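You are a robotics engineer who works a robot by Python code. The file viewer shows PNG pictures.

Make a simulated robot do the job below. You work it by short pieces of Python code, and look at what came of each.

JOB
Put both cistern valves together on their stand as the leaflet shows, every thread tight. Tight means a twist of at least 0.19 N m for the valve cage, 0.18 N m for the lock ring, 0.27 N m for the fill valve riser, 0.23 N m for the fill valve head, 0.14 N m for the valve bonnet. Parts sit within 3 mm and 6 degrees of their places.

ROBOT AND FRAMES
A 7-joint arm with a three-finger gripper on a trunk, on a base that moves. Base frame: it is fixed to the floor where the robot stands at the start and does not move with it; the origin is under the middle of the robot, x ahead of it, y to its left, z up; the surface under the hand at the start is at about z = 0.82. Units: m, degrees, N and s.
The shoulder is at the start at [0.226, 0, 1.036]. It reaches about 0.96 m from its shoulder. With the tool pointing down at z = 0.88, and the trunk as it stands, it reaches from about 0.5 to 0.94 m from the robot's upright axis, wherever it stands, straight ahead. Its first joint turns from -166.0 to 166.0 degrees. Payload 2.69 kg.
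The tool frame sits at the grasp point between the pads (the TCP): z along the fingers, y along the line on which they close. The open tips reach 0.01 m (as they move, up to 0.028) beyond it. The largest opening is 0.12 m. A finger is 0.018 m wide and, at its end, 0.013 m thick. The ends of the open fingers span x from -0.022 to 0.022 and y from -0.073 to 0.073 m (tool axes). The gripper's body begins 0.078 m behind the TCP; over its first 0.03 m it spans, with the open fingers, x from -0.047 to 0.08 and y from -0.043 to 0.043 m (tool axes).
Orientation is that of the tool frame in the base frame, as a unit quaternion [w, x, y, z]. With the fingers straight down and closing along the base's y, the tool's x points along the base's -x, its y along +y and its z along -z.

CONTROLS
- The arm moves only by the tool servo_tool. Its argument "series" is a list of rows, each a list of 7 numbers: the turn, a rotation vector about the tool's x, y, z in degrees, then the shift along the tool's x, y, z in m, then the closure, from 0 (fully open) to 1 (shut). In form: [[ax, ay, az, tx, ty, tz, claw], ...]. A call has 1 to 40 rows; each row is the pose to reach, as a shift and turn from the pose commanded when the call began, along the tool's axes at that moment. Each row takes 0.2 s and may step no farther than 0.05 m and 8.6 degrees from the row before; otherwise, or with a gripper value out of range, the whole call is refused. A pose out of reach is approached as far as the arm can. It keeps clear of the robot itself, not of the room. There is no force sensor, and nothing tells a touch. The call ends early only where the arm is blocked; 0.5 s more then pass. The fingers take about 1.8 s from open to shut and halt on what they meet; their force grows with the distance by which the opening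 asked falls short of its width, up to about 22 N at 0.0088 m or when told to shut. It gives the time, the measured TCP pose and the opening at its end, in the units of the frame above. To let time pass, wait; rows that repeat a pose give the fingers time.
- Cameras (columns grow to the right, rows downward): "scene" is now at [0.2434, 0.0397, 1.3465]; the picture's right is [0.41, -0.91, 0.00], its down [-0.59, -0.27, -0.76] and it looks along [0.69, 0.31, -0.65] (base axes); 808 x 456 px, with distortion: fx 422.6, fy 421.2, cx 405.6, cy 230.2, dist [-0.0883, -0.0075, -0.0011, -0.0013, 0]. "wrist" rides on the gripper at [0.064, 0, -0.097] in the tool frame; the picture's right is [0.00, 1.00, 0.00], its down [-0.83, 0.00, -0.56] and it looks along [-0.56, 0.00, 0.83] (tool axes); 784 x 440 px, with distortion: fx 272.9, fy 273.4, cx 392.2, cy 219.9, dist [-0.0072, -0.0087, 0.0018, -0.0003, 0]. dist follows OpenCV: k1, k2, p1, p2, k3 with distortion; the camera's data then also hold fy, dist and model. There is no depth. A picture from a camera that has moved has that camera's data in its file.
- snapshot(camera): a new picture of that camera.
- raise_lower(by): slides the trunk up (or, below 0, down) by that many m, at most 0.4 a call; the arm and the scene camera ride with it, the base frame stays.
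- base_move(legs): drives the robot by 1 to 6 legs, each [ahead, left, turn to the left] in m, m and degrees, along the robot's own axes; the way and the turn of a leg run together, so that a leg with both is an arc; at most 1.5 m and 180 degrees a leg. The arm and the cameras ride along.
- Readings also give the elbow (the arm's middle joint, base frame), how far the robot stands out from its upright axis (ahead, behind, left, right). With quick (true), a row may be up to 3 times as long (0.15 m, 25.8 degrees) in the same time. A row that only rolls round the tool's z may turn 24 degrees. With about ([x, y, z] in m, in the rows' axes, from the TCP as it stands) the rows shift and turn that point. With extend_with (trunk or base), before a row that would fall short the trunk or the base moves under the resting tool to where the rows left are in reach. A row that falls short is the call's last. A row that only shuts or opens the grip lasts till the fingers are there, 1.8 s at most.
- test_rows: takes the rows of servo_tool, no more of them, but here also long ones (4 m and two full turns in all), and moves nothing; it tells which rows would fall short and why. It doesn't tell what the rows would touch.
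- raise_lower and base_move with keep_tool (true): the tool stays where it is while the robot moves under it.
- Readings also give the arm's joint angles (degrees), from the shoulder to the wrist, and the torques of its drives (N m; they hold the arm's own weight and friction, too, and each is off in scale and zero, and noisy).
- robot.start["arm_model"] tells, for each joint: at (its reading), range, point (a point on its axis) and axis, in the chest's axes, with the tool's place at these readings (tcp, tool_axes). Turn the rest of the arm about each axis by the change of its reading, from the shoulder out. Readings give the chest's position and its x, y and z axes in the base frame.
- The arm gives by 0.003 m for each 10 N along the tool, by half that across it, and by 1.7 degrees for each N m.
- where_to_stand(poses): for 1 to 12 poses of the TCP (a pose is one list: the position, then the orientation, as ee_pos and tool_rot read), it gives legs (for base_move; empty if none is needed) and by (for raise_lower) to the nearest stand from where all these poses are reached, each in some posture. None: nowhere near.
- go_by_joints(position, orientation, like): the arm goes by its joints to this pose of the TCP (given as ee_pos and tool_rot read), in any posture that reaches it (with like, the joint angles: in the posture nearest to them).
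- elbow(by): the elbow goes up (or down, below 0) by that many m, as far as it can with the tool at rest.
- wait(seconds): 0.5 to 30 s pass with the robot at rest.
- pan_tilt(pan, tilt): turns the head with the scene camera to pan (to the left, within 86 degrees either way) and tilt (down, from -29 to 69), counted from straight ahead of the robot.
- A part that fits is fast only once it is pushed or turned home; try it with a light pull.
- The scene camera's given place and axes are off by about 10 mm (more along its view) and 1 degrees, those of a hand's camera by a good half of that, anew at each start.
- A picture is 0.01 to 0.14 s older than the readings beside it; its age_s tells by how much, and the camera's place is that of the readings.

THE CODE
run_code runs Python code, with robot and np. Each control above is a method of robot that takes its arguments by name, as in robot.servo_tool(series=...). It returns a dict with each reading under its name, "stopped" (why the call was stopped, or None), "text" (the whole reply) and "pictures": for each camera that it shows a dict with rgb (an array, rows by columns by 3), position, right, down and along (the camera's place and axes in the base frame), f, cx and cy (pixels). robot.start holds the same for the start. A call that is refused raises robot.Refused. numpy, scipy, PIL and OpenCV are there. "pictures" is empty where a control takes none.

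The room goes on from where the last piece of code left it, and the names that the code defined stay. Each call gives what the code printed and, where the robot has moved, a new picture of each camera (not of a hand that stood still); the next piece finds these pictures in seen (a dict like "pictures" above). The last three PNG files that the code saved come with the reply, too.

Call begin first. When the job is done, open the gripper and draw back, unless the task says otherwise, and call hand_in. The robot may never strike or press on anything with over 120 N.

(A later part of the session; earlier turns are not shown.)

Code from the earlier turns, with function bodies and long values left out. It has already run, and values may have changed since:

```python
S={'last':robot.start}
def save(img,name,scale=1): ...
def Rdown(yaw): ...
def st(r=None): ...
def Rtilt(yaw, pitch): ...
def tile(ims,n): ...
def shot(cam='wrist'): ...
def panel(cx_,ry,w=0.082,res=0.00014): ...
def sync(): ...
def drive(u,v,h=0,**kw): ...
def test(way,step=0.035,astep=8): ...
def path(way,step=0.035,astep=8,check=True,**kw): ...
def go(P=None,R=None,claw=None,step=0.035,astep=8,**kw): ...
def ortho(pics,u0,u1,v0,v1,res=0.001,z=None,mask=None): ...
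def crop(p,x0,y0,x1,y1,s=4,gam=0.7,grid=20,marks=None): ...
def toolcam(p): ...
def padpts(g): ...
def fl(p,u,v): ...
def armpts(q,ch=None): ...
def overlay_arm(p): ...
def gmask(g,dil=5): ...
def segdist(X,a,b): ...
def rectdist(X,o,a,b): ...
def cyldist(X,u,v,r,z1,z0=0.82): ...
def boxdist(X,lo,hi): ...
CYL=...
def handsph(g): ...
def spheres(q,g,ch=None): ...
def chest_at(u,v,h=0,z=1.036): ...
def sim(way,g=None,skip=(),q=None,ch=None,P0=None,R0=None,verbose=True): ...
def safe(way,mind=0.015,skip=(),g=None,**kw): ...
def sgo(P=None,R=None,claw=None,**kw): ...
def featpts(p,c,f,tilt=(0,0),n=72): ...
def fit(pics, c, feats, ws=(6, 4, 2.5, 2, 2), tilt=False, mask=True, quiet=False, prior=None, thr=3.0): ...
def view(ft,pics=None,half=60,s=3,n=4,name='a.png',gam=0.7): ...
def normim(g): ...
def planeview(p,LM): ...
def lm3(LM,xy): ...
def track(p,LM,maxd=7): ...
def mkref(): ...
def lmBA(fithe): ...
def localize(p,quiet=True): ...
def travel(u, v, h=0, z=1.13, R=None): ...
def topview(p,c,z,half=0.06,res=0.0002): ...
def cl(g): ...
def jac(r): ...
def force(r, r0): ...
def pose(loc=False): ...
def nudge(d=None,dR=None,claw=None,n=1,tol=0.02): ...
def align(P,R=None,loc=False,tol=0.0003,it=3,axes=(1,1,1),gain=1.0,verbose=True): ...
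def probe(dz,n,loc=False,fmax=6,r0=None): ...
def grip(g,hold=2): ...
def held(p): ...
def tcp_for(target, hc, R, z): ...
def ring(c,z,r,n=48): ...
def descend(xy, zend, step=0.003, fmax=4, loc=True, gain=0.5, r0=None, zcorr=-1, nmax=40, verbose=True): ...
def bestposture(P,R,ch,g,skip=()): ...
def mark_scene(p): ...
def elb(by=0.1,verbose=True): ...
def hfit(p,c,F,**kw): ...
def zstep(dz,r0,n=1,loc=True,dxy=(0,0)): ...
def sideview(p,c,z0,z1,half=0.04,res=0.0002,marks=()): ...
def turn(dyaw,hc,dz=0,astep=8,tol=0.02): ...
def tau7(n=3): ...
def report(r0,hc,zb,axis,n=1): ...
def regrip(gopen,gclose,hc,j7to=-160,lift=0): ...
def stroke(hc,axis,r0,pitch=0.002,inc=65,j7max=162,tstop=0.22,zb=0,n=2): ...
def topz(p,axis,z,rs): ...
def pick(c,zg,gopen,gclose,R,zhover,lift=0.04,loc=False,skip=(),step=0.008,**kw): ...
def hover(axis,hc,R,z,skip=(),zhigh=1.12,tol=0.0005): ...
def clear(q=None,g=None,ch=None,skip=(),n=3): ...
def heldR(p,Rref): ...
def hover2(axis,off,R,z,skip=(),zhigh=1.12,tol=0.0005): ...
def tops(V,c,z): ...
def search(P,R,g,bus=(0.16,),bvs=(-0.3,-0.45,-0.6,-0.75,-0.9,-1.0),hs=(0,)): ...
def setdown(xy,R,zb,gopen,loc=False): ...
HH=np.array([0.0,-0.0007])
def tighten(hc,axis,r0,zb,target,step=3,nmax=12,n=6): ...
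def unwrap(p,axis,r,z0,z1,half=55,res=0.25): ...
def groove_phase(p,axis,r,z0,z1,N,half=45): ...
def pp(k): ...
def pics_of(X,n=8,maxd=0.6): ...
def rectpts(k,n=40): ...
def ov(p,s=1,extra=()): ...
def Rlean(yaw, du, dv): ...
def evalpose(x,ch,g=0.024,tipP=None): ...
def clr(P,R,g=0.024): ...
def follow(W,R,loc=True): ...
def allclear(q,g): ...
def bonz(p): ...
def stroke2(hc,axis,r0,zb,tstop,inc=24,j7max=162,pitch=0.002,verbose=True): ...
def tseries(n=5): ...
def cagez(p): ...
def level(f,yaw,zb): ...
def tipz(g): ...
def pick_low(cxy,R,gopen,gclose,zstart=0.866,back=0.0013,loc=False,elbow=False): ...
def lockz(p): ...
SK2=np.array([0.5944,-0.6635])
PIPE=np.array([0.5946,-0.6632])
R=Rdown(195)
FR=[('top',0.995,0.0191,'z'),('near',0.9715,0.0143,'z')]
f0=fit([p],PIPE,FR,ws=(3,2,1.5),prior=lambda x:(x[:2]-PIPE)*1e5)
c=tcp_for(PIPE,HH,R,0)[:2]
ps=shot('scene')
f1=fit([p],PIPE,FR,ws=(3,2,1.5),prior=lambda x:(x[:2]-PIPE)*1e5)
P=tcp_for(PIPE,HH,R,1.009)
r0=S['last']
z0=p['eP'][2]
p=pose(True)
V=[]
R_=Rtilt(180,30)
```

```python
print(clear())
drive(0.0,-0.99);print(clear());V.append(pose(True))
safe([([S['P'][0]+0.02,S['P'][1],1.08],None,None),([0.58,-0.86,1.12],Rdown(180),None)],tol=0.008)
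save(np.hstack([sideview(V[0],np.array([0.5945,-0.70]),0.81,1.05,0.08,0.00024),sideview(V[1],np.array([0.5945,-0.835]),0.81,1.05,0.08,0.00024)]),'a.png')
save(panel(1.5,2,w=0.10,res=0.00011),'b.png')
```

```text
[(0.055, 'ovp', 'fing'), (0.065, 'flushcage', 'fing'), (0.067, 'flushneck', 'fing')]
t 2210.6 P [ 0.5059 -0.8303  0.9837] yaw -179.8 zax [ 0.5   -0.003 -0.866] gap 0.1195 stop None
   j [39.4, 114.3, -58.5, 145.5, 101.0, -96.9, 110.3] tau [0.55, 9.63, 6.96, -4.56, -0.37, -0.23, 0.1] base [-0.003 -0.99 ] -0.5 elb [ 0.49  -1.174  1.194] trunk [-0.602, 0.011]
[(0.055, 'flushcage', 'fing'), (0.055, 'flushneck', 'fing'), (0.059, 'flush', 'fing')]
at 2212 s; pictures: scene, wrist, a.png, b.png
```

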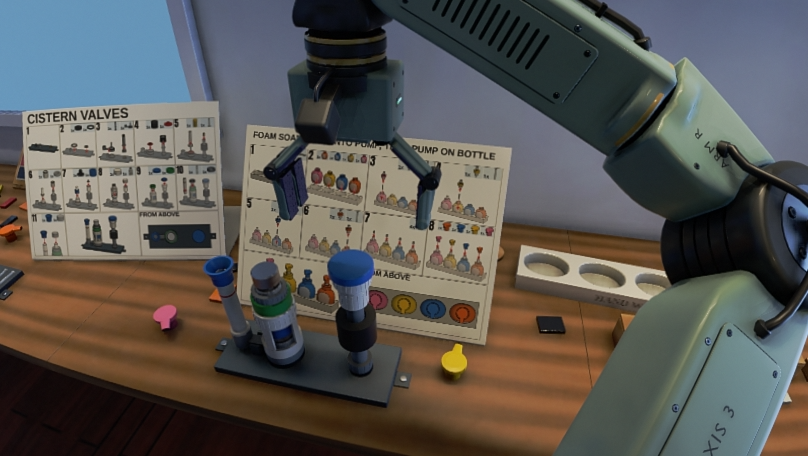

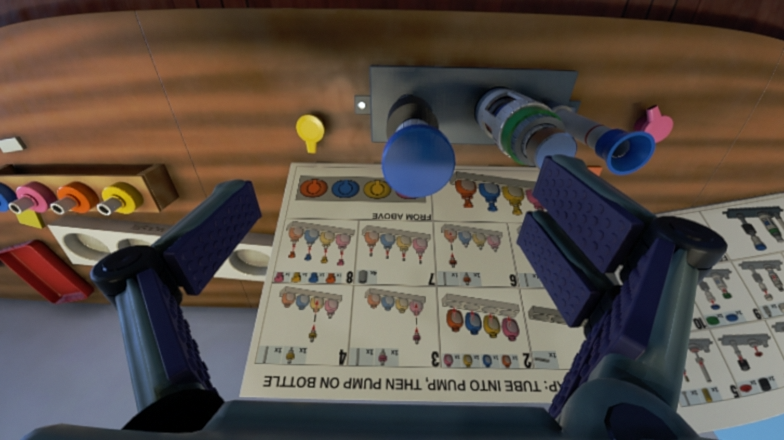

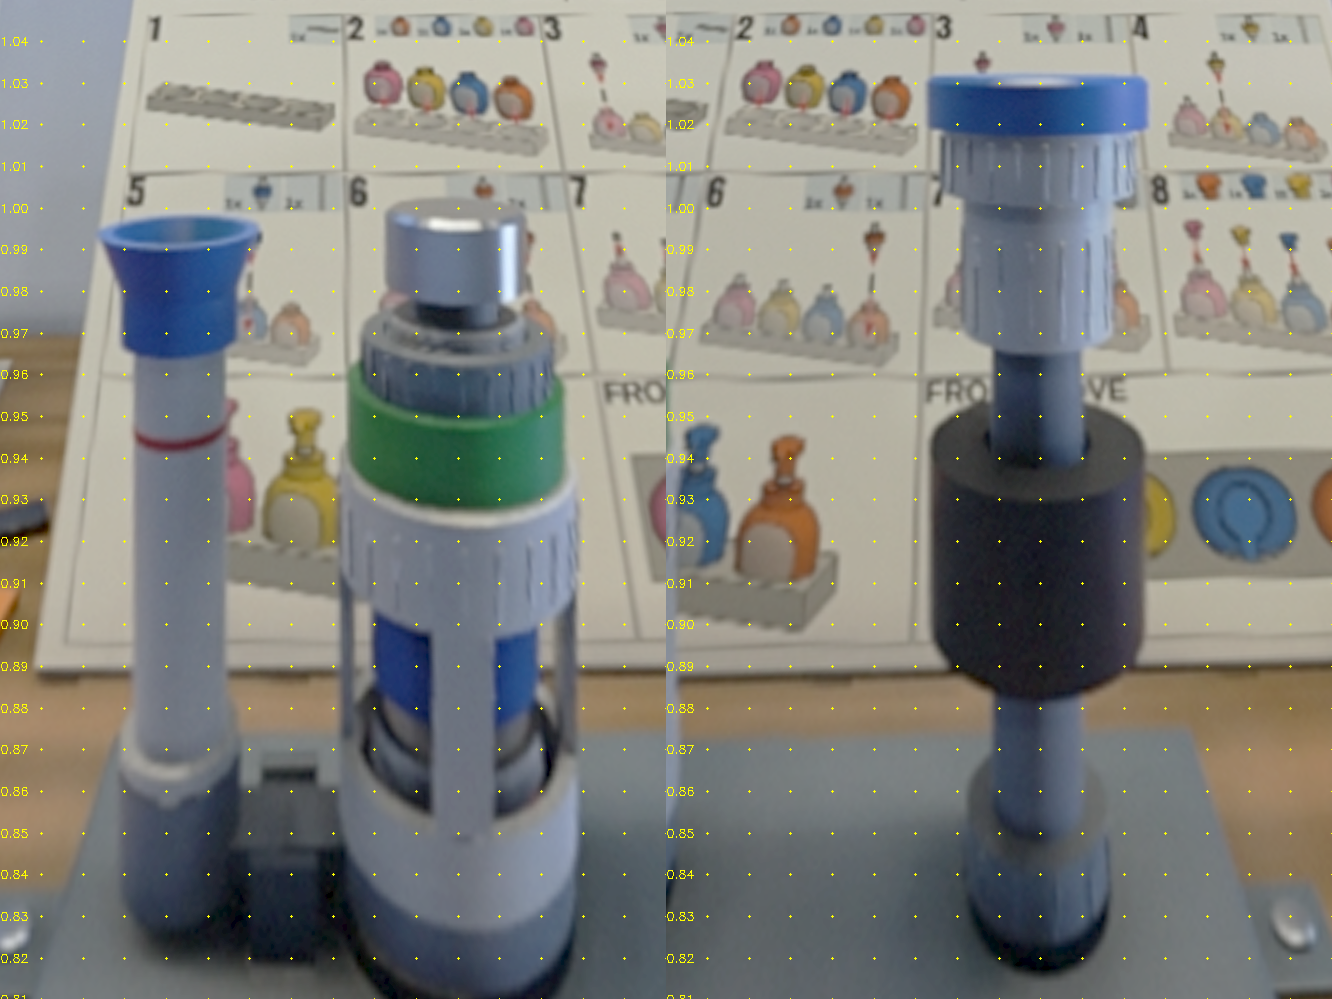

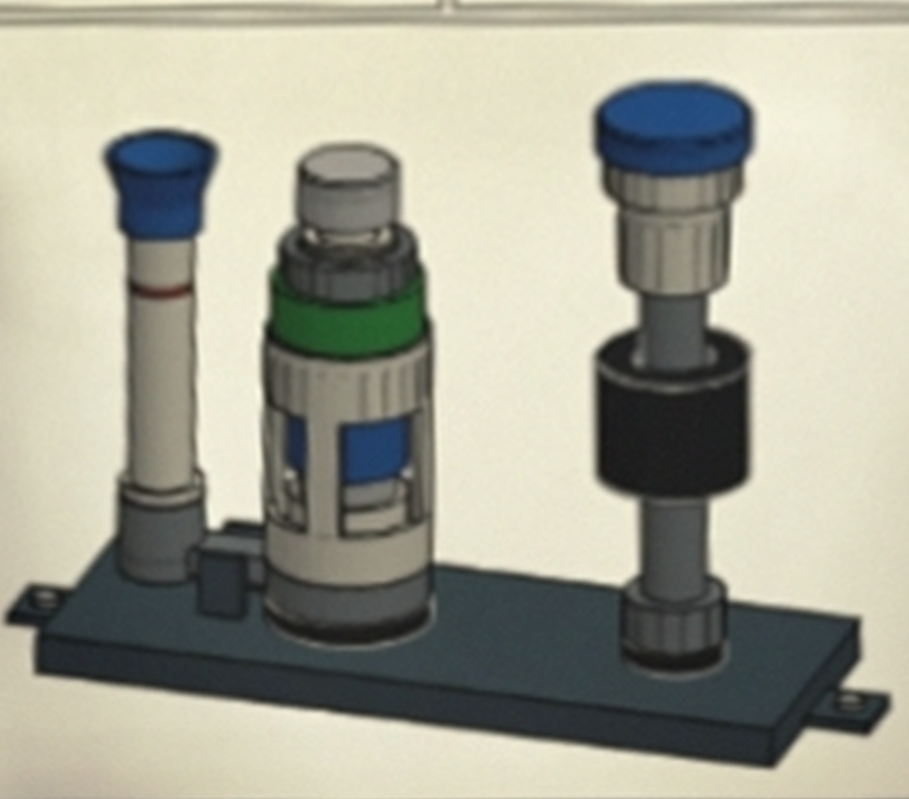

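```python
sgo([0.57,-0.95,1.135],Rdown(180),cl(0.12),tol=0.01)
S['last']=robot.wait(seconds=3)
p=pose(True);print(p['nloc'],((p['eP']-p['eP0'])*1e3).round(1),clear());st()
ps=shot('scene');save(crop(ps,180,230,440,420,5,0.7,grid=0),'a.png')
```

```text
129 [ 0.4  0.6 -0.6] [(0.098, 'fill', 'fing'), (0.186, 'flush', 'fing'), (0.187, 'fillfloat', 'fing')]
t 2216.7 P [ 0.5695 -0.9527  1.1376] yaw 180.0 zax [-0.001  0.003 -1.   ] gap 0.1195 stop None
   j [54.5, 115.0, -51.1, 106.0, 128.8, -115.4, 69.1] tau [0.34, 12.71, 8.16, -3.2, 0.39, 0.08, 0.06] base [-0.003 -0.99 ] -0.5 elb [ 0.43  -1.235  1.196] trunk [-0.602, 0.011]
at 2217 s; pictures: scene, wrist, a.png
```

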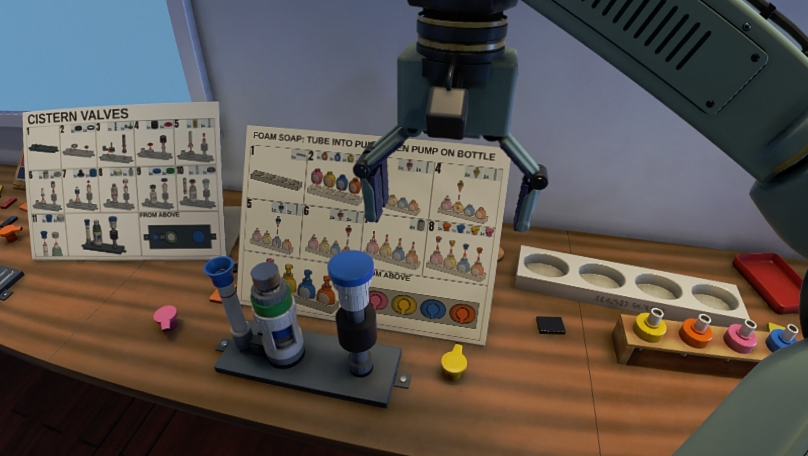

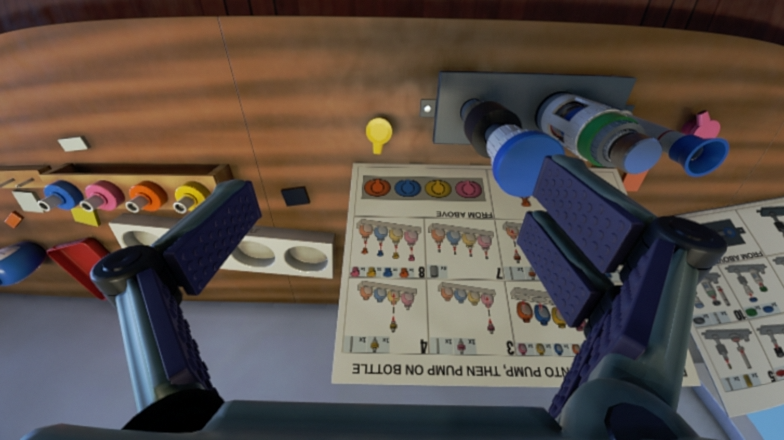

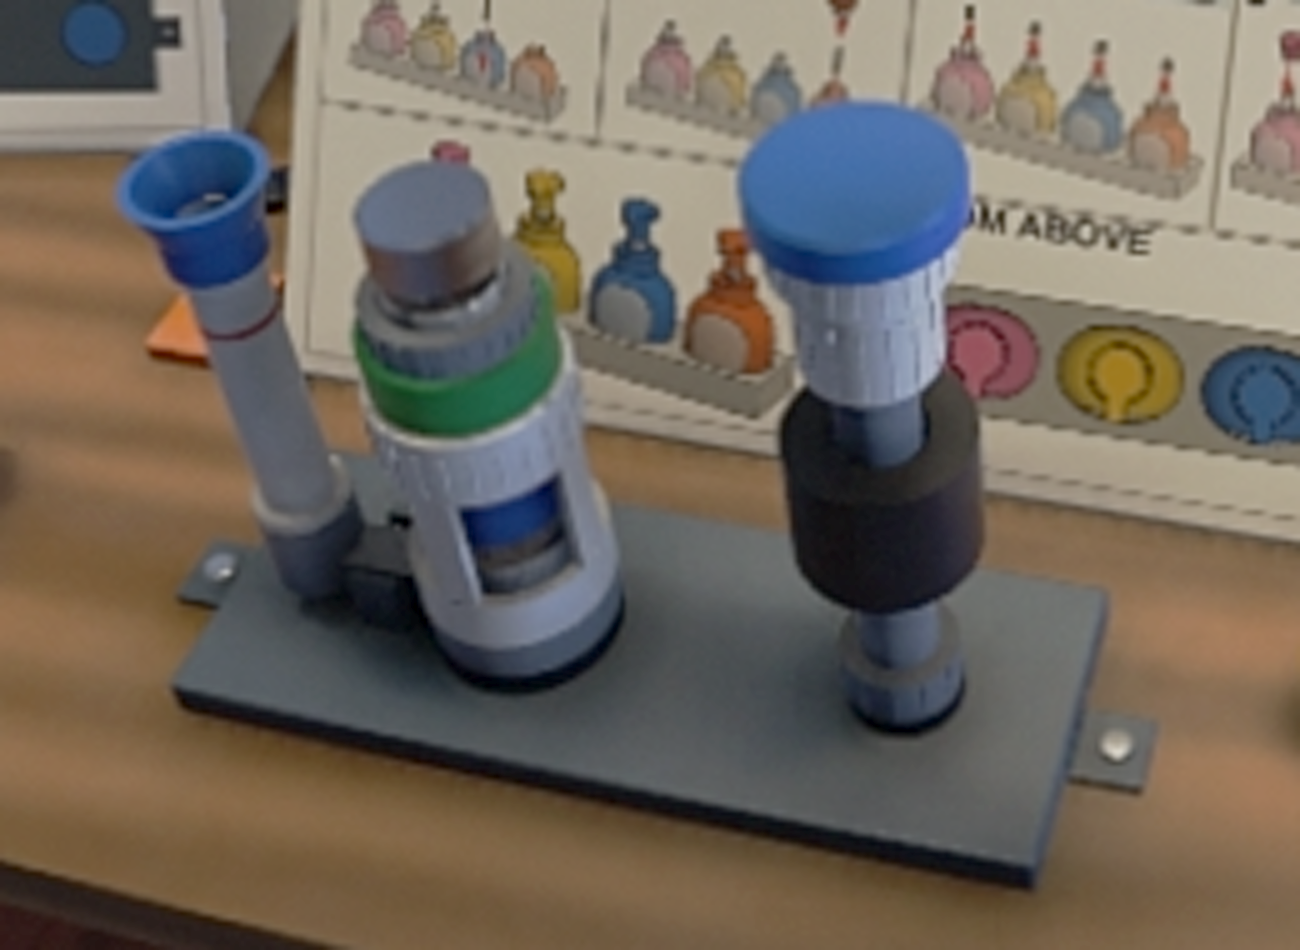

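```python
from PIL import Image
r1 = robot.snapshot(camera="scene")
r2 = robot.snapshot(camera="wrist")
Image.fromarray(r1["pictures"]["scene"]["rgb"]).resize((1616,912), Image.LANCZOS).save("final_scene.png")
Image.fromarray(r2["pictures"]["wrist"]["rgb"]).resize((1568,880), Image.LANCZOS).save("final_wrist.png")
print(r2["text"][:800])
```

```text
taken
at 2217 s; pictures: final_scene.png, final_wrist.png
```

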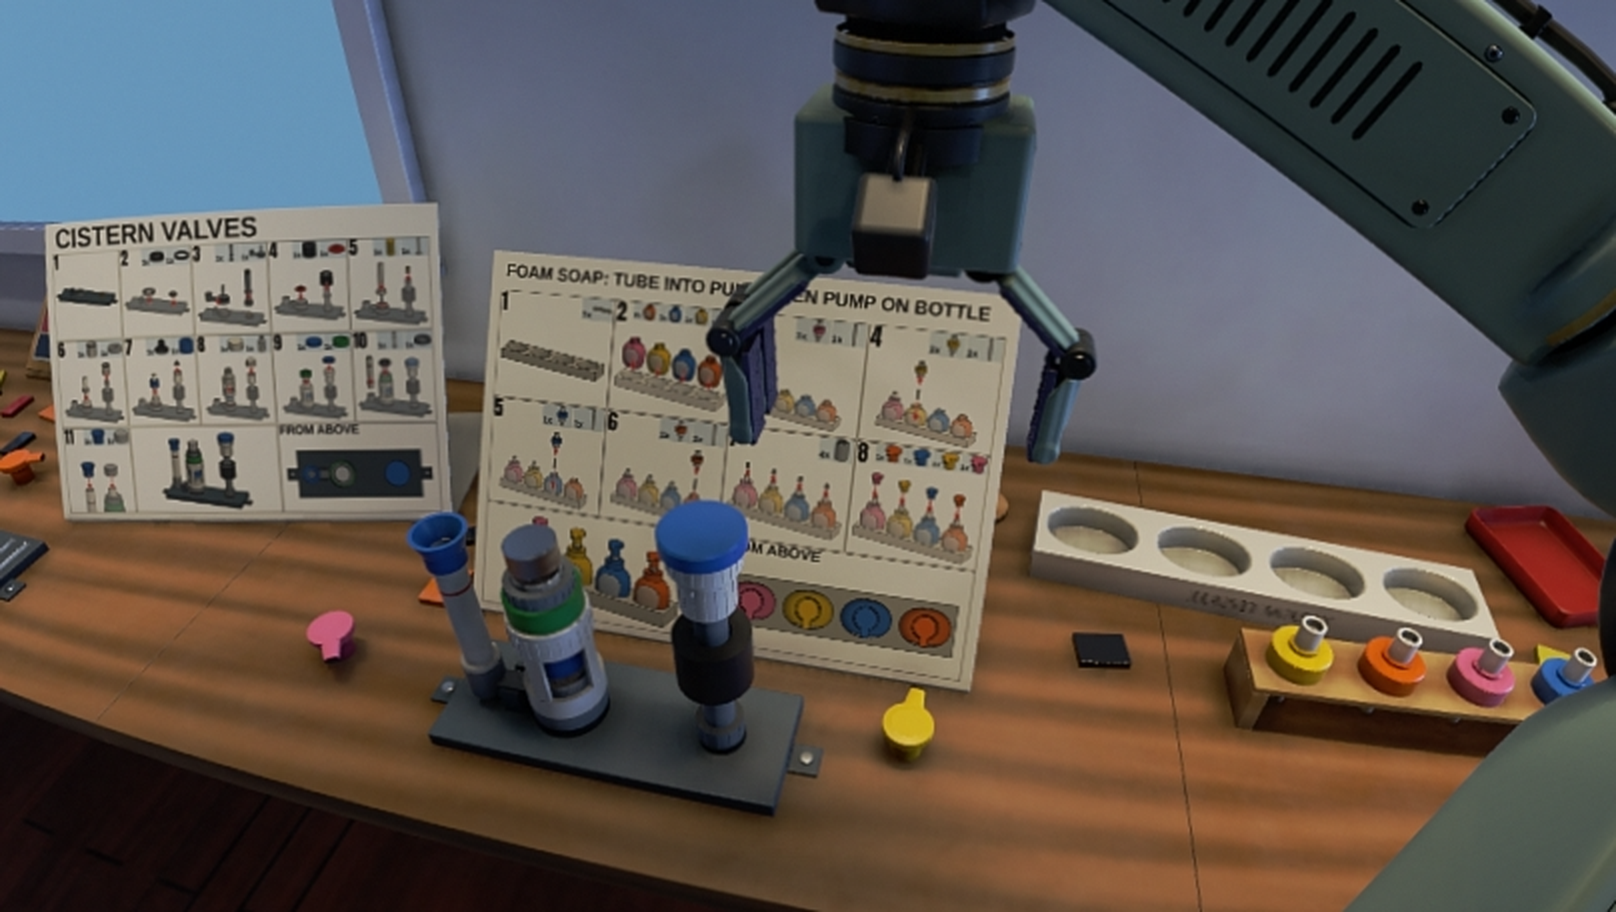

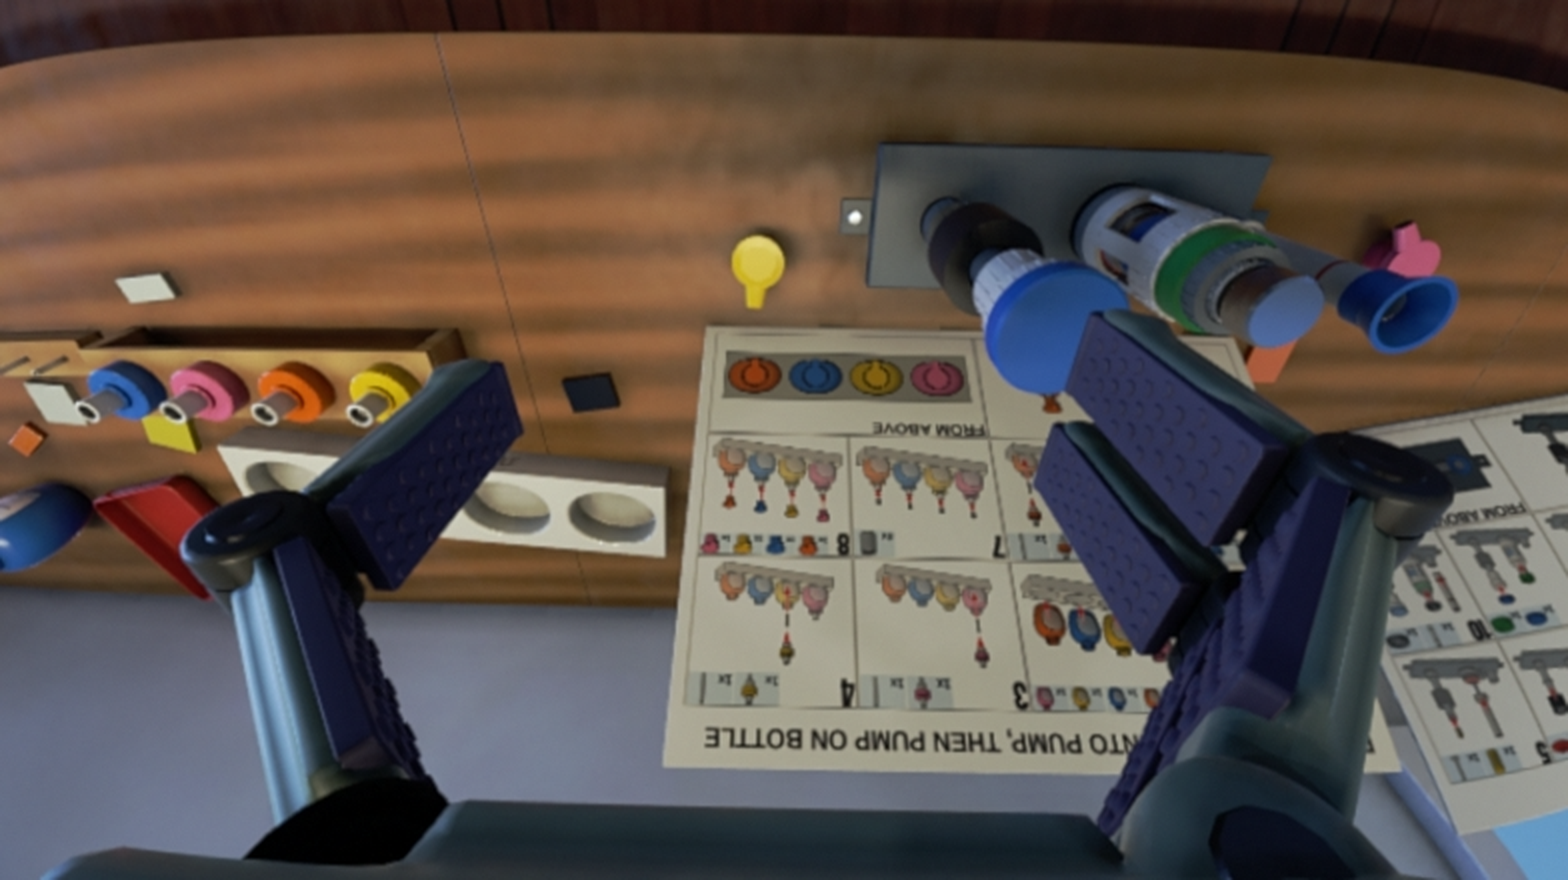

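Request:
hand_in()

```text
Handed in.
```

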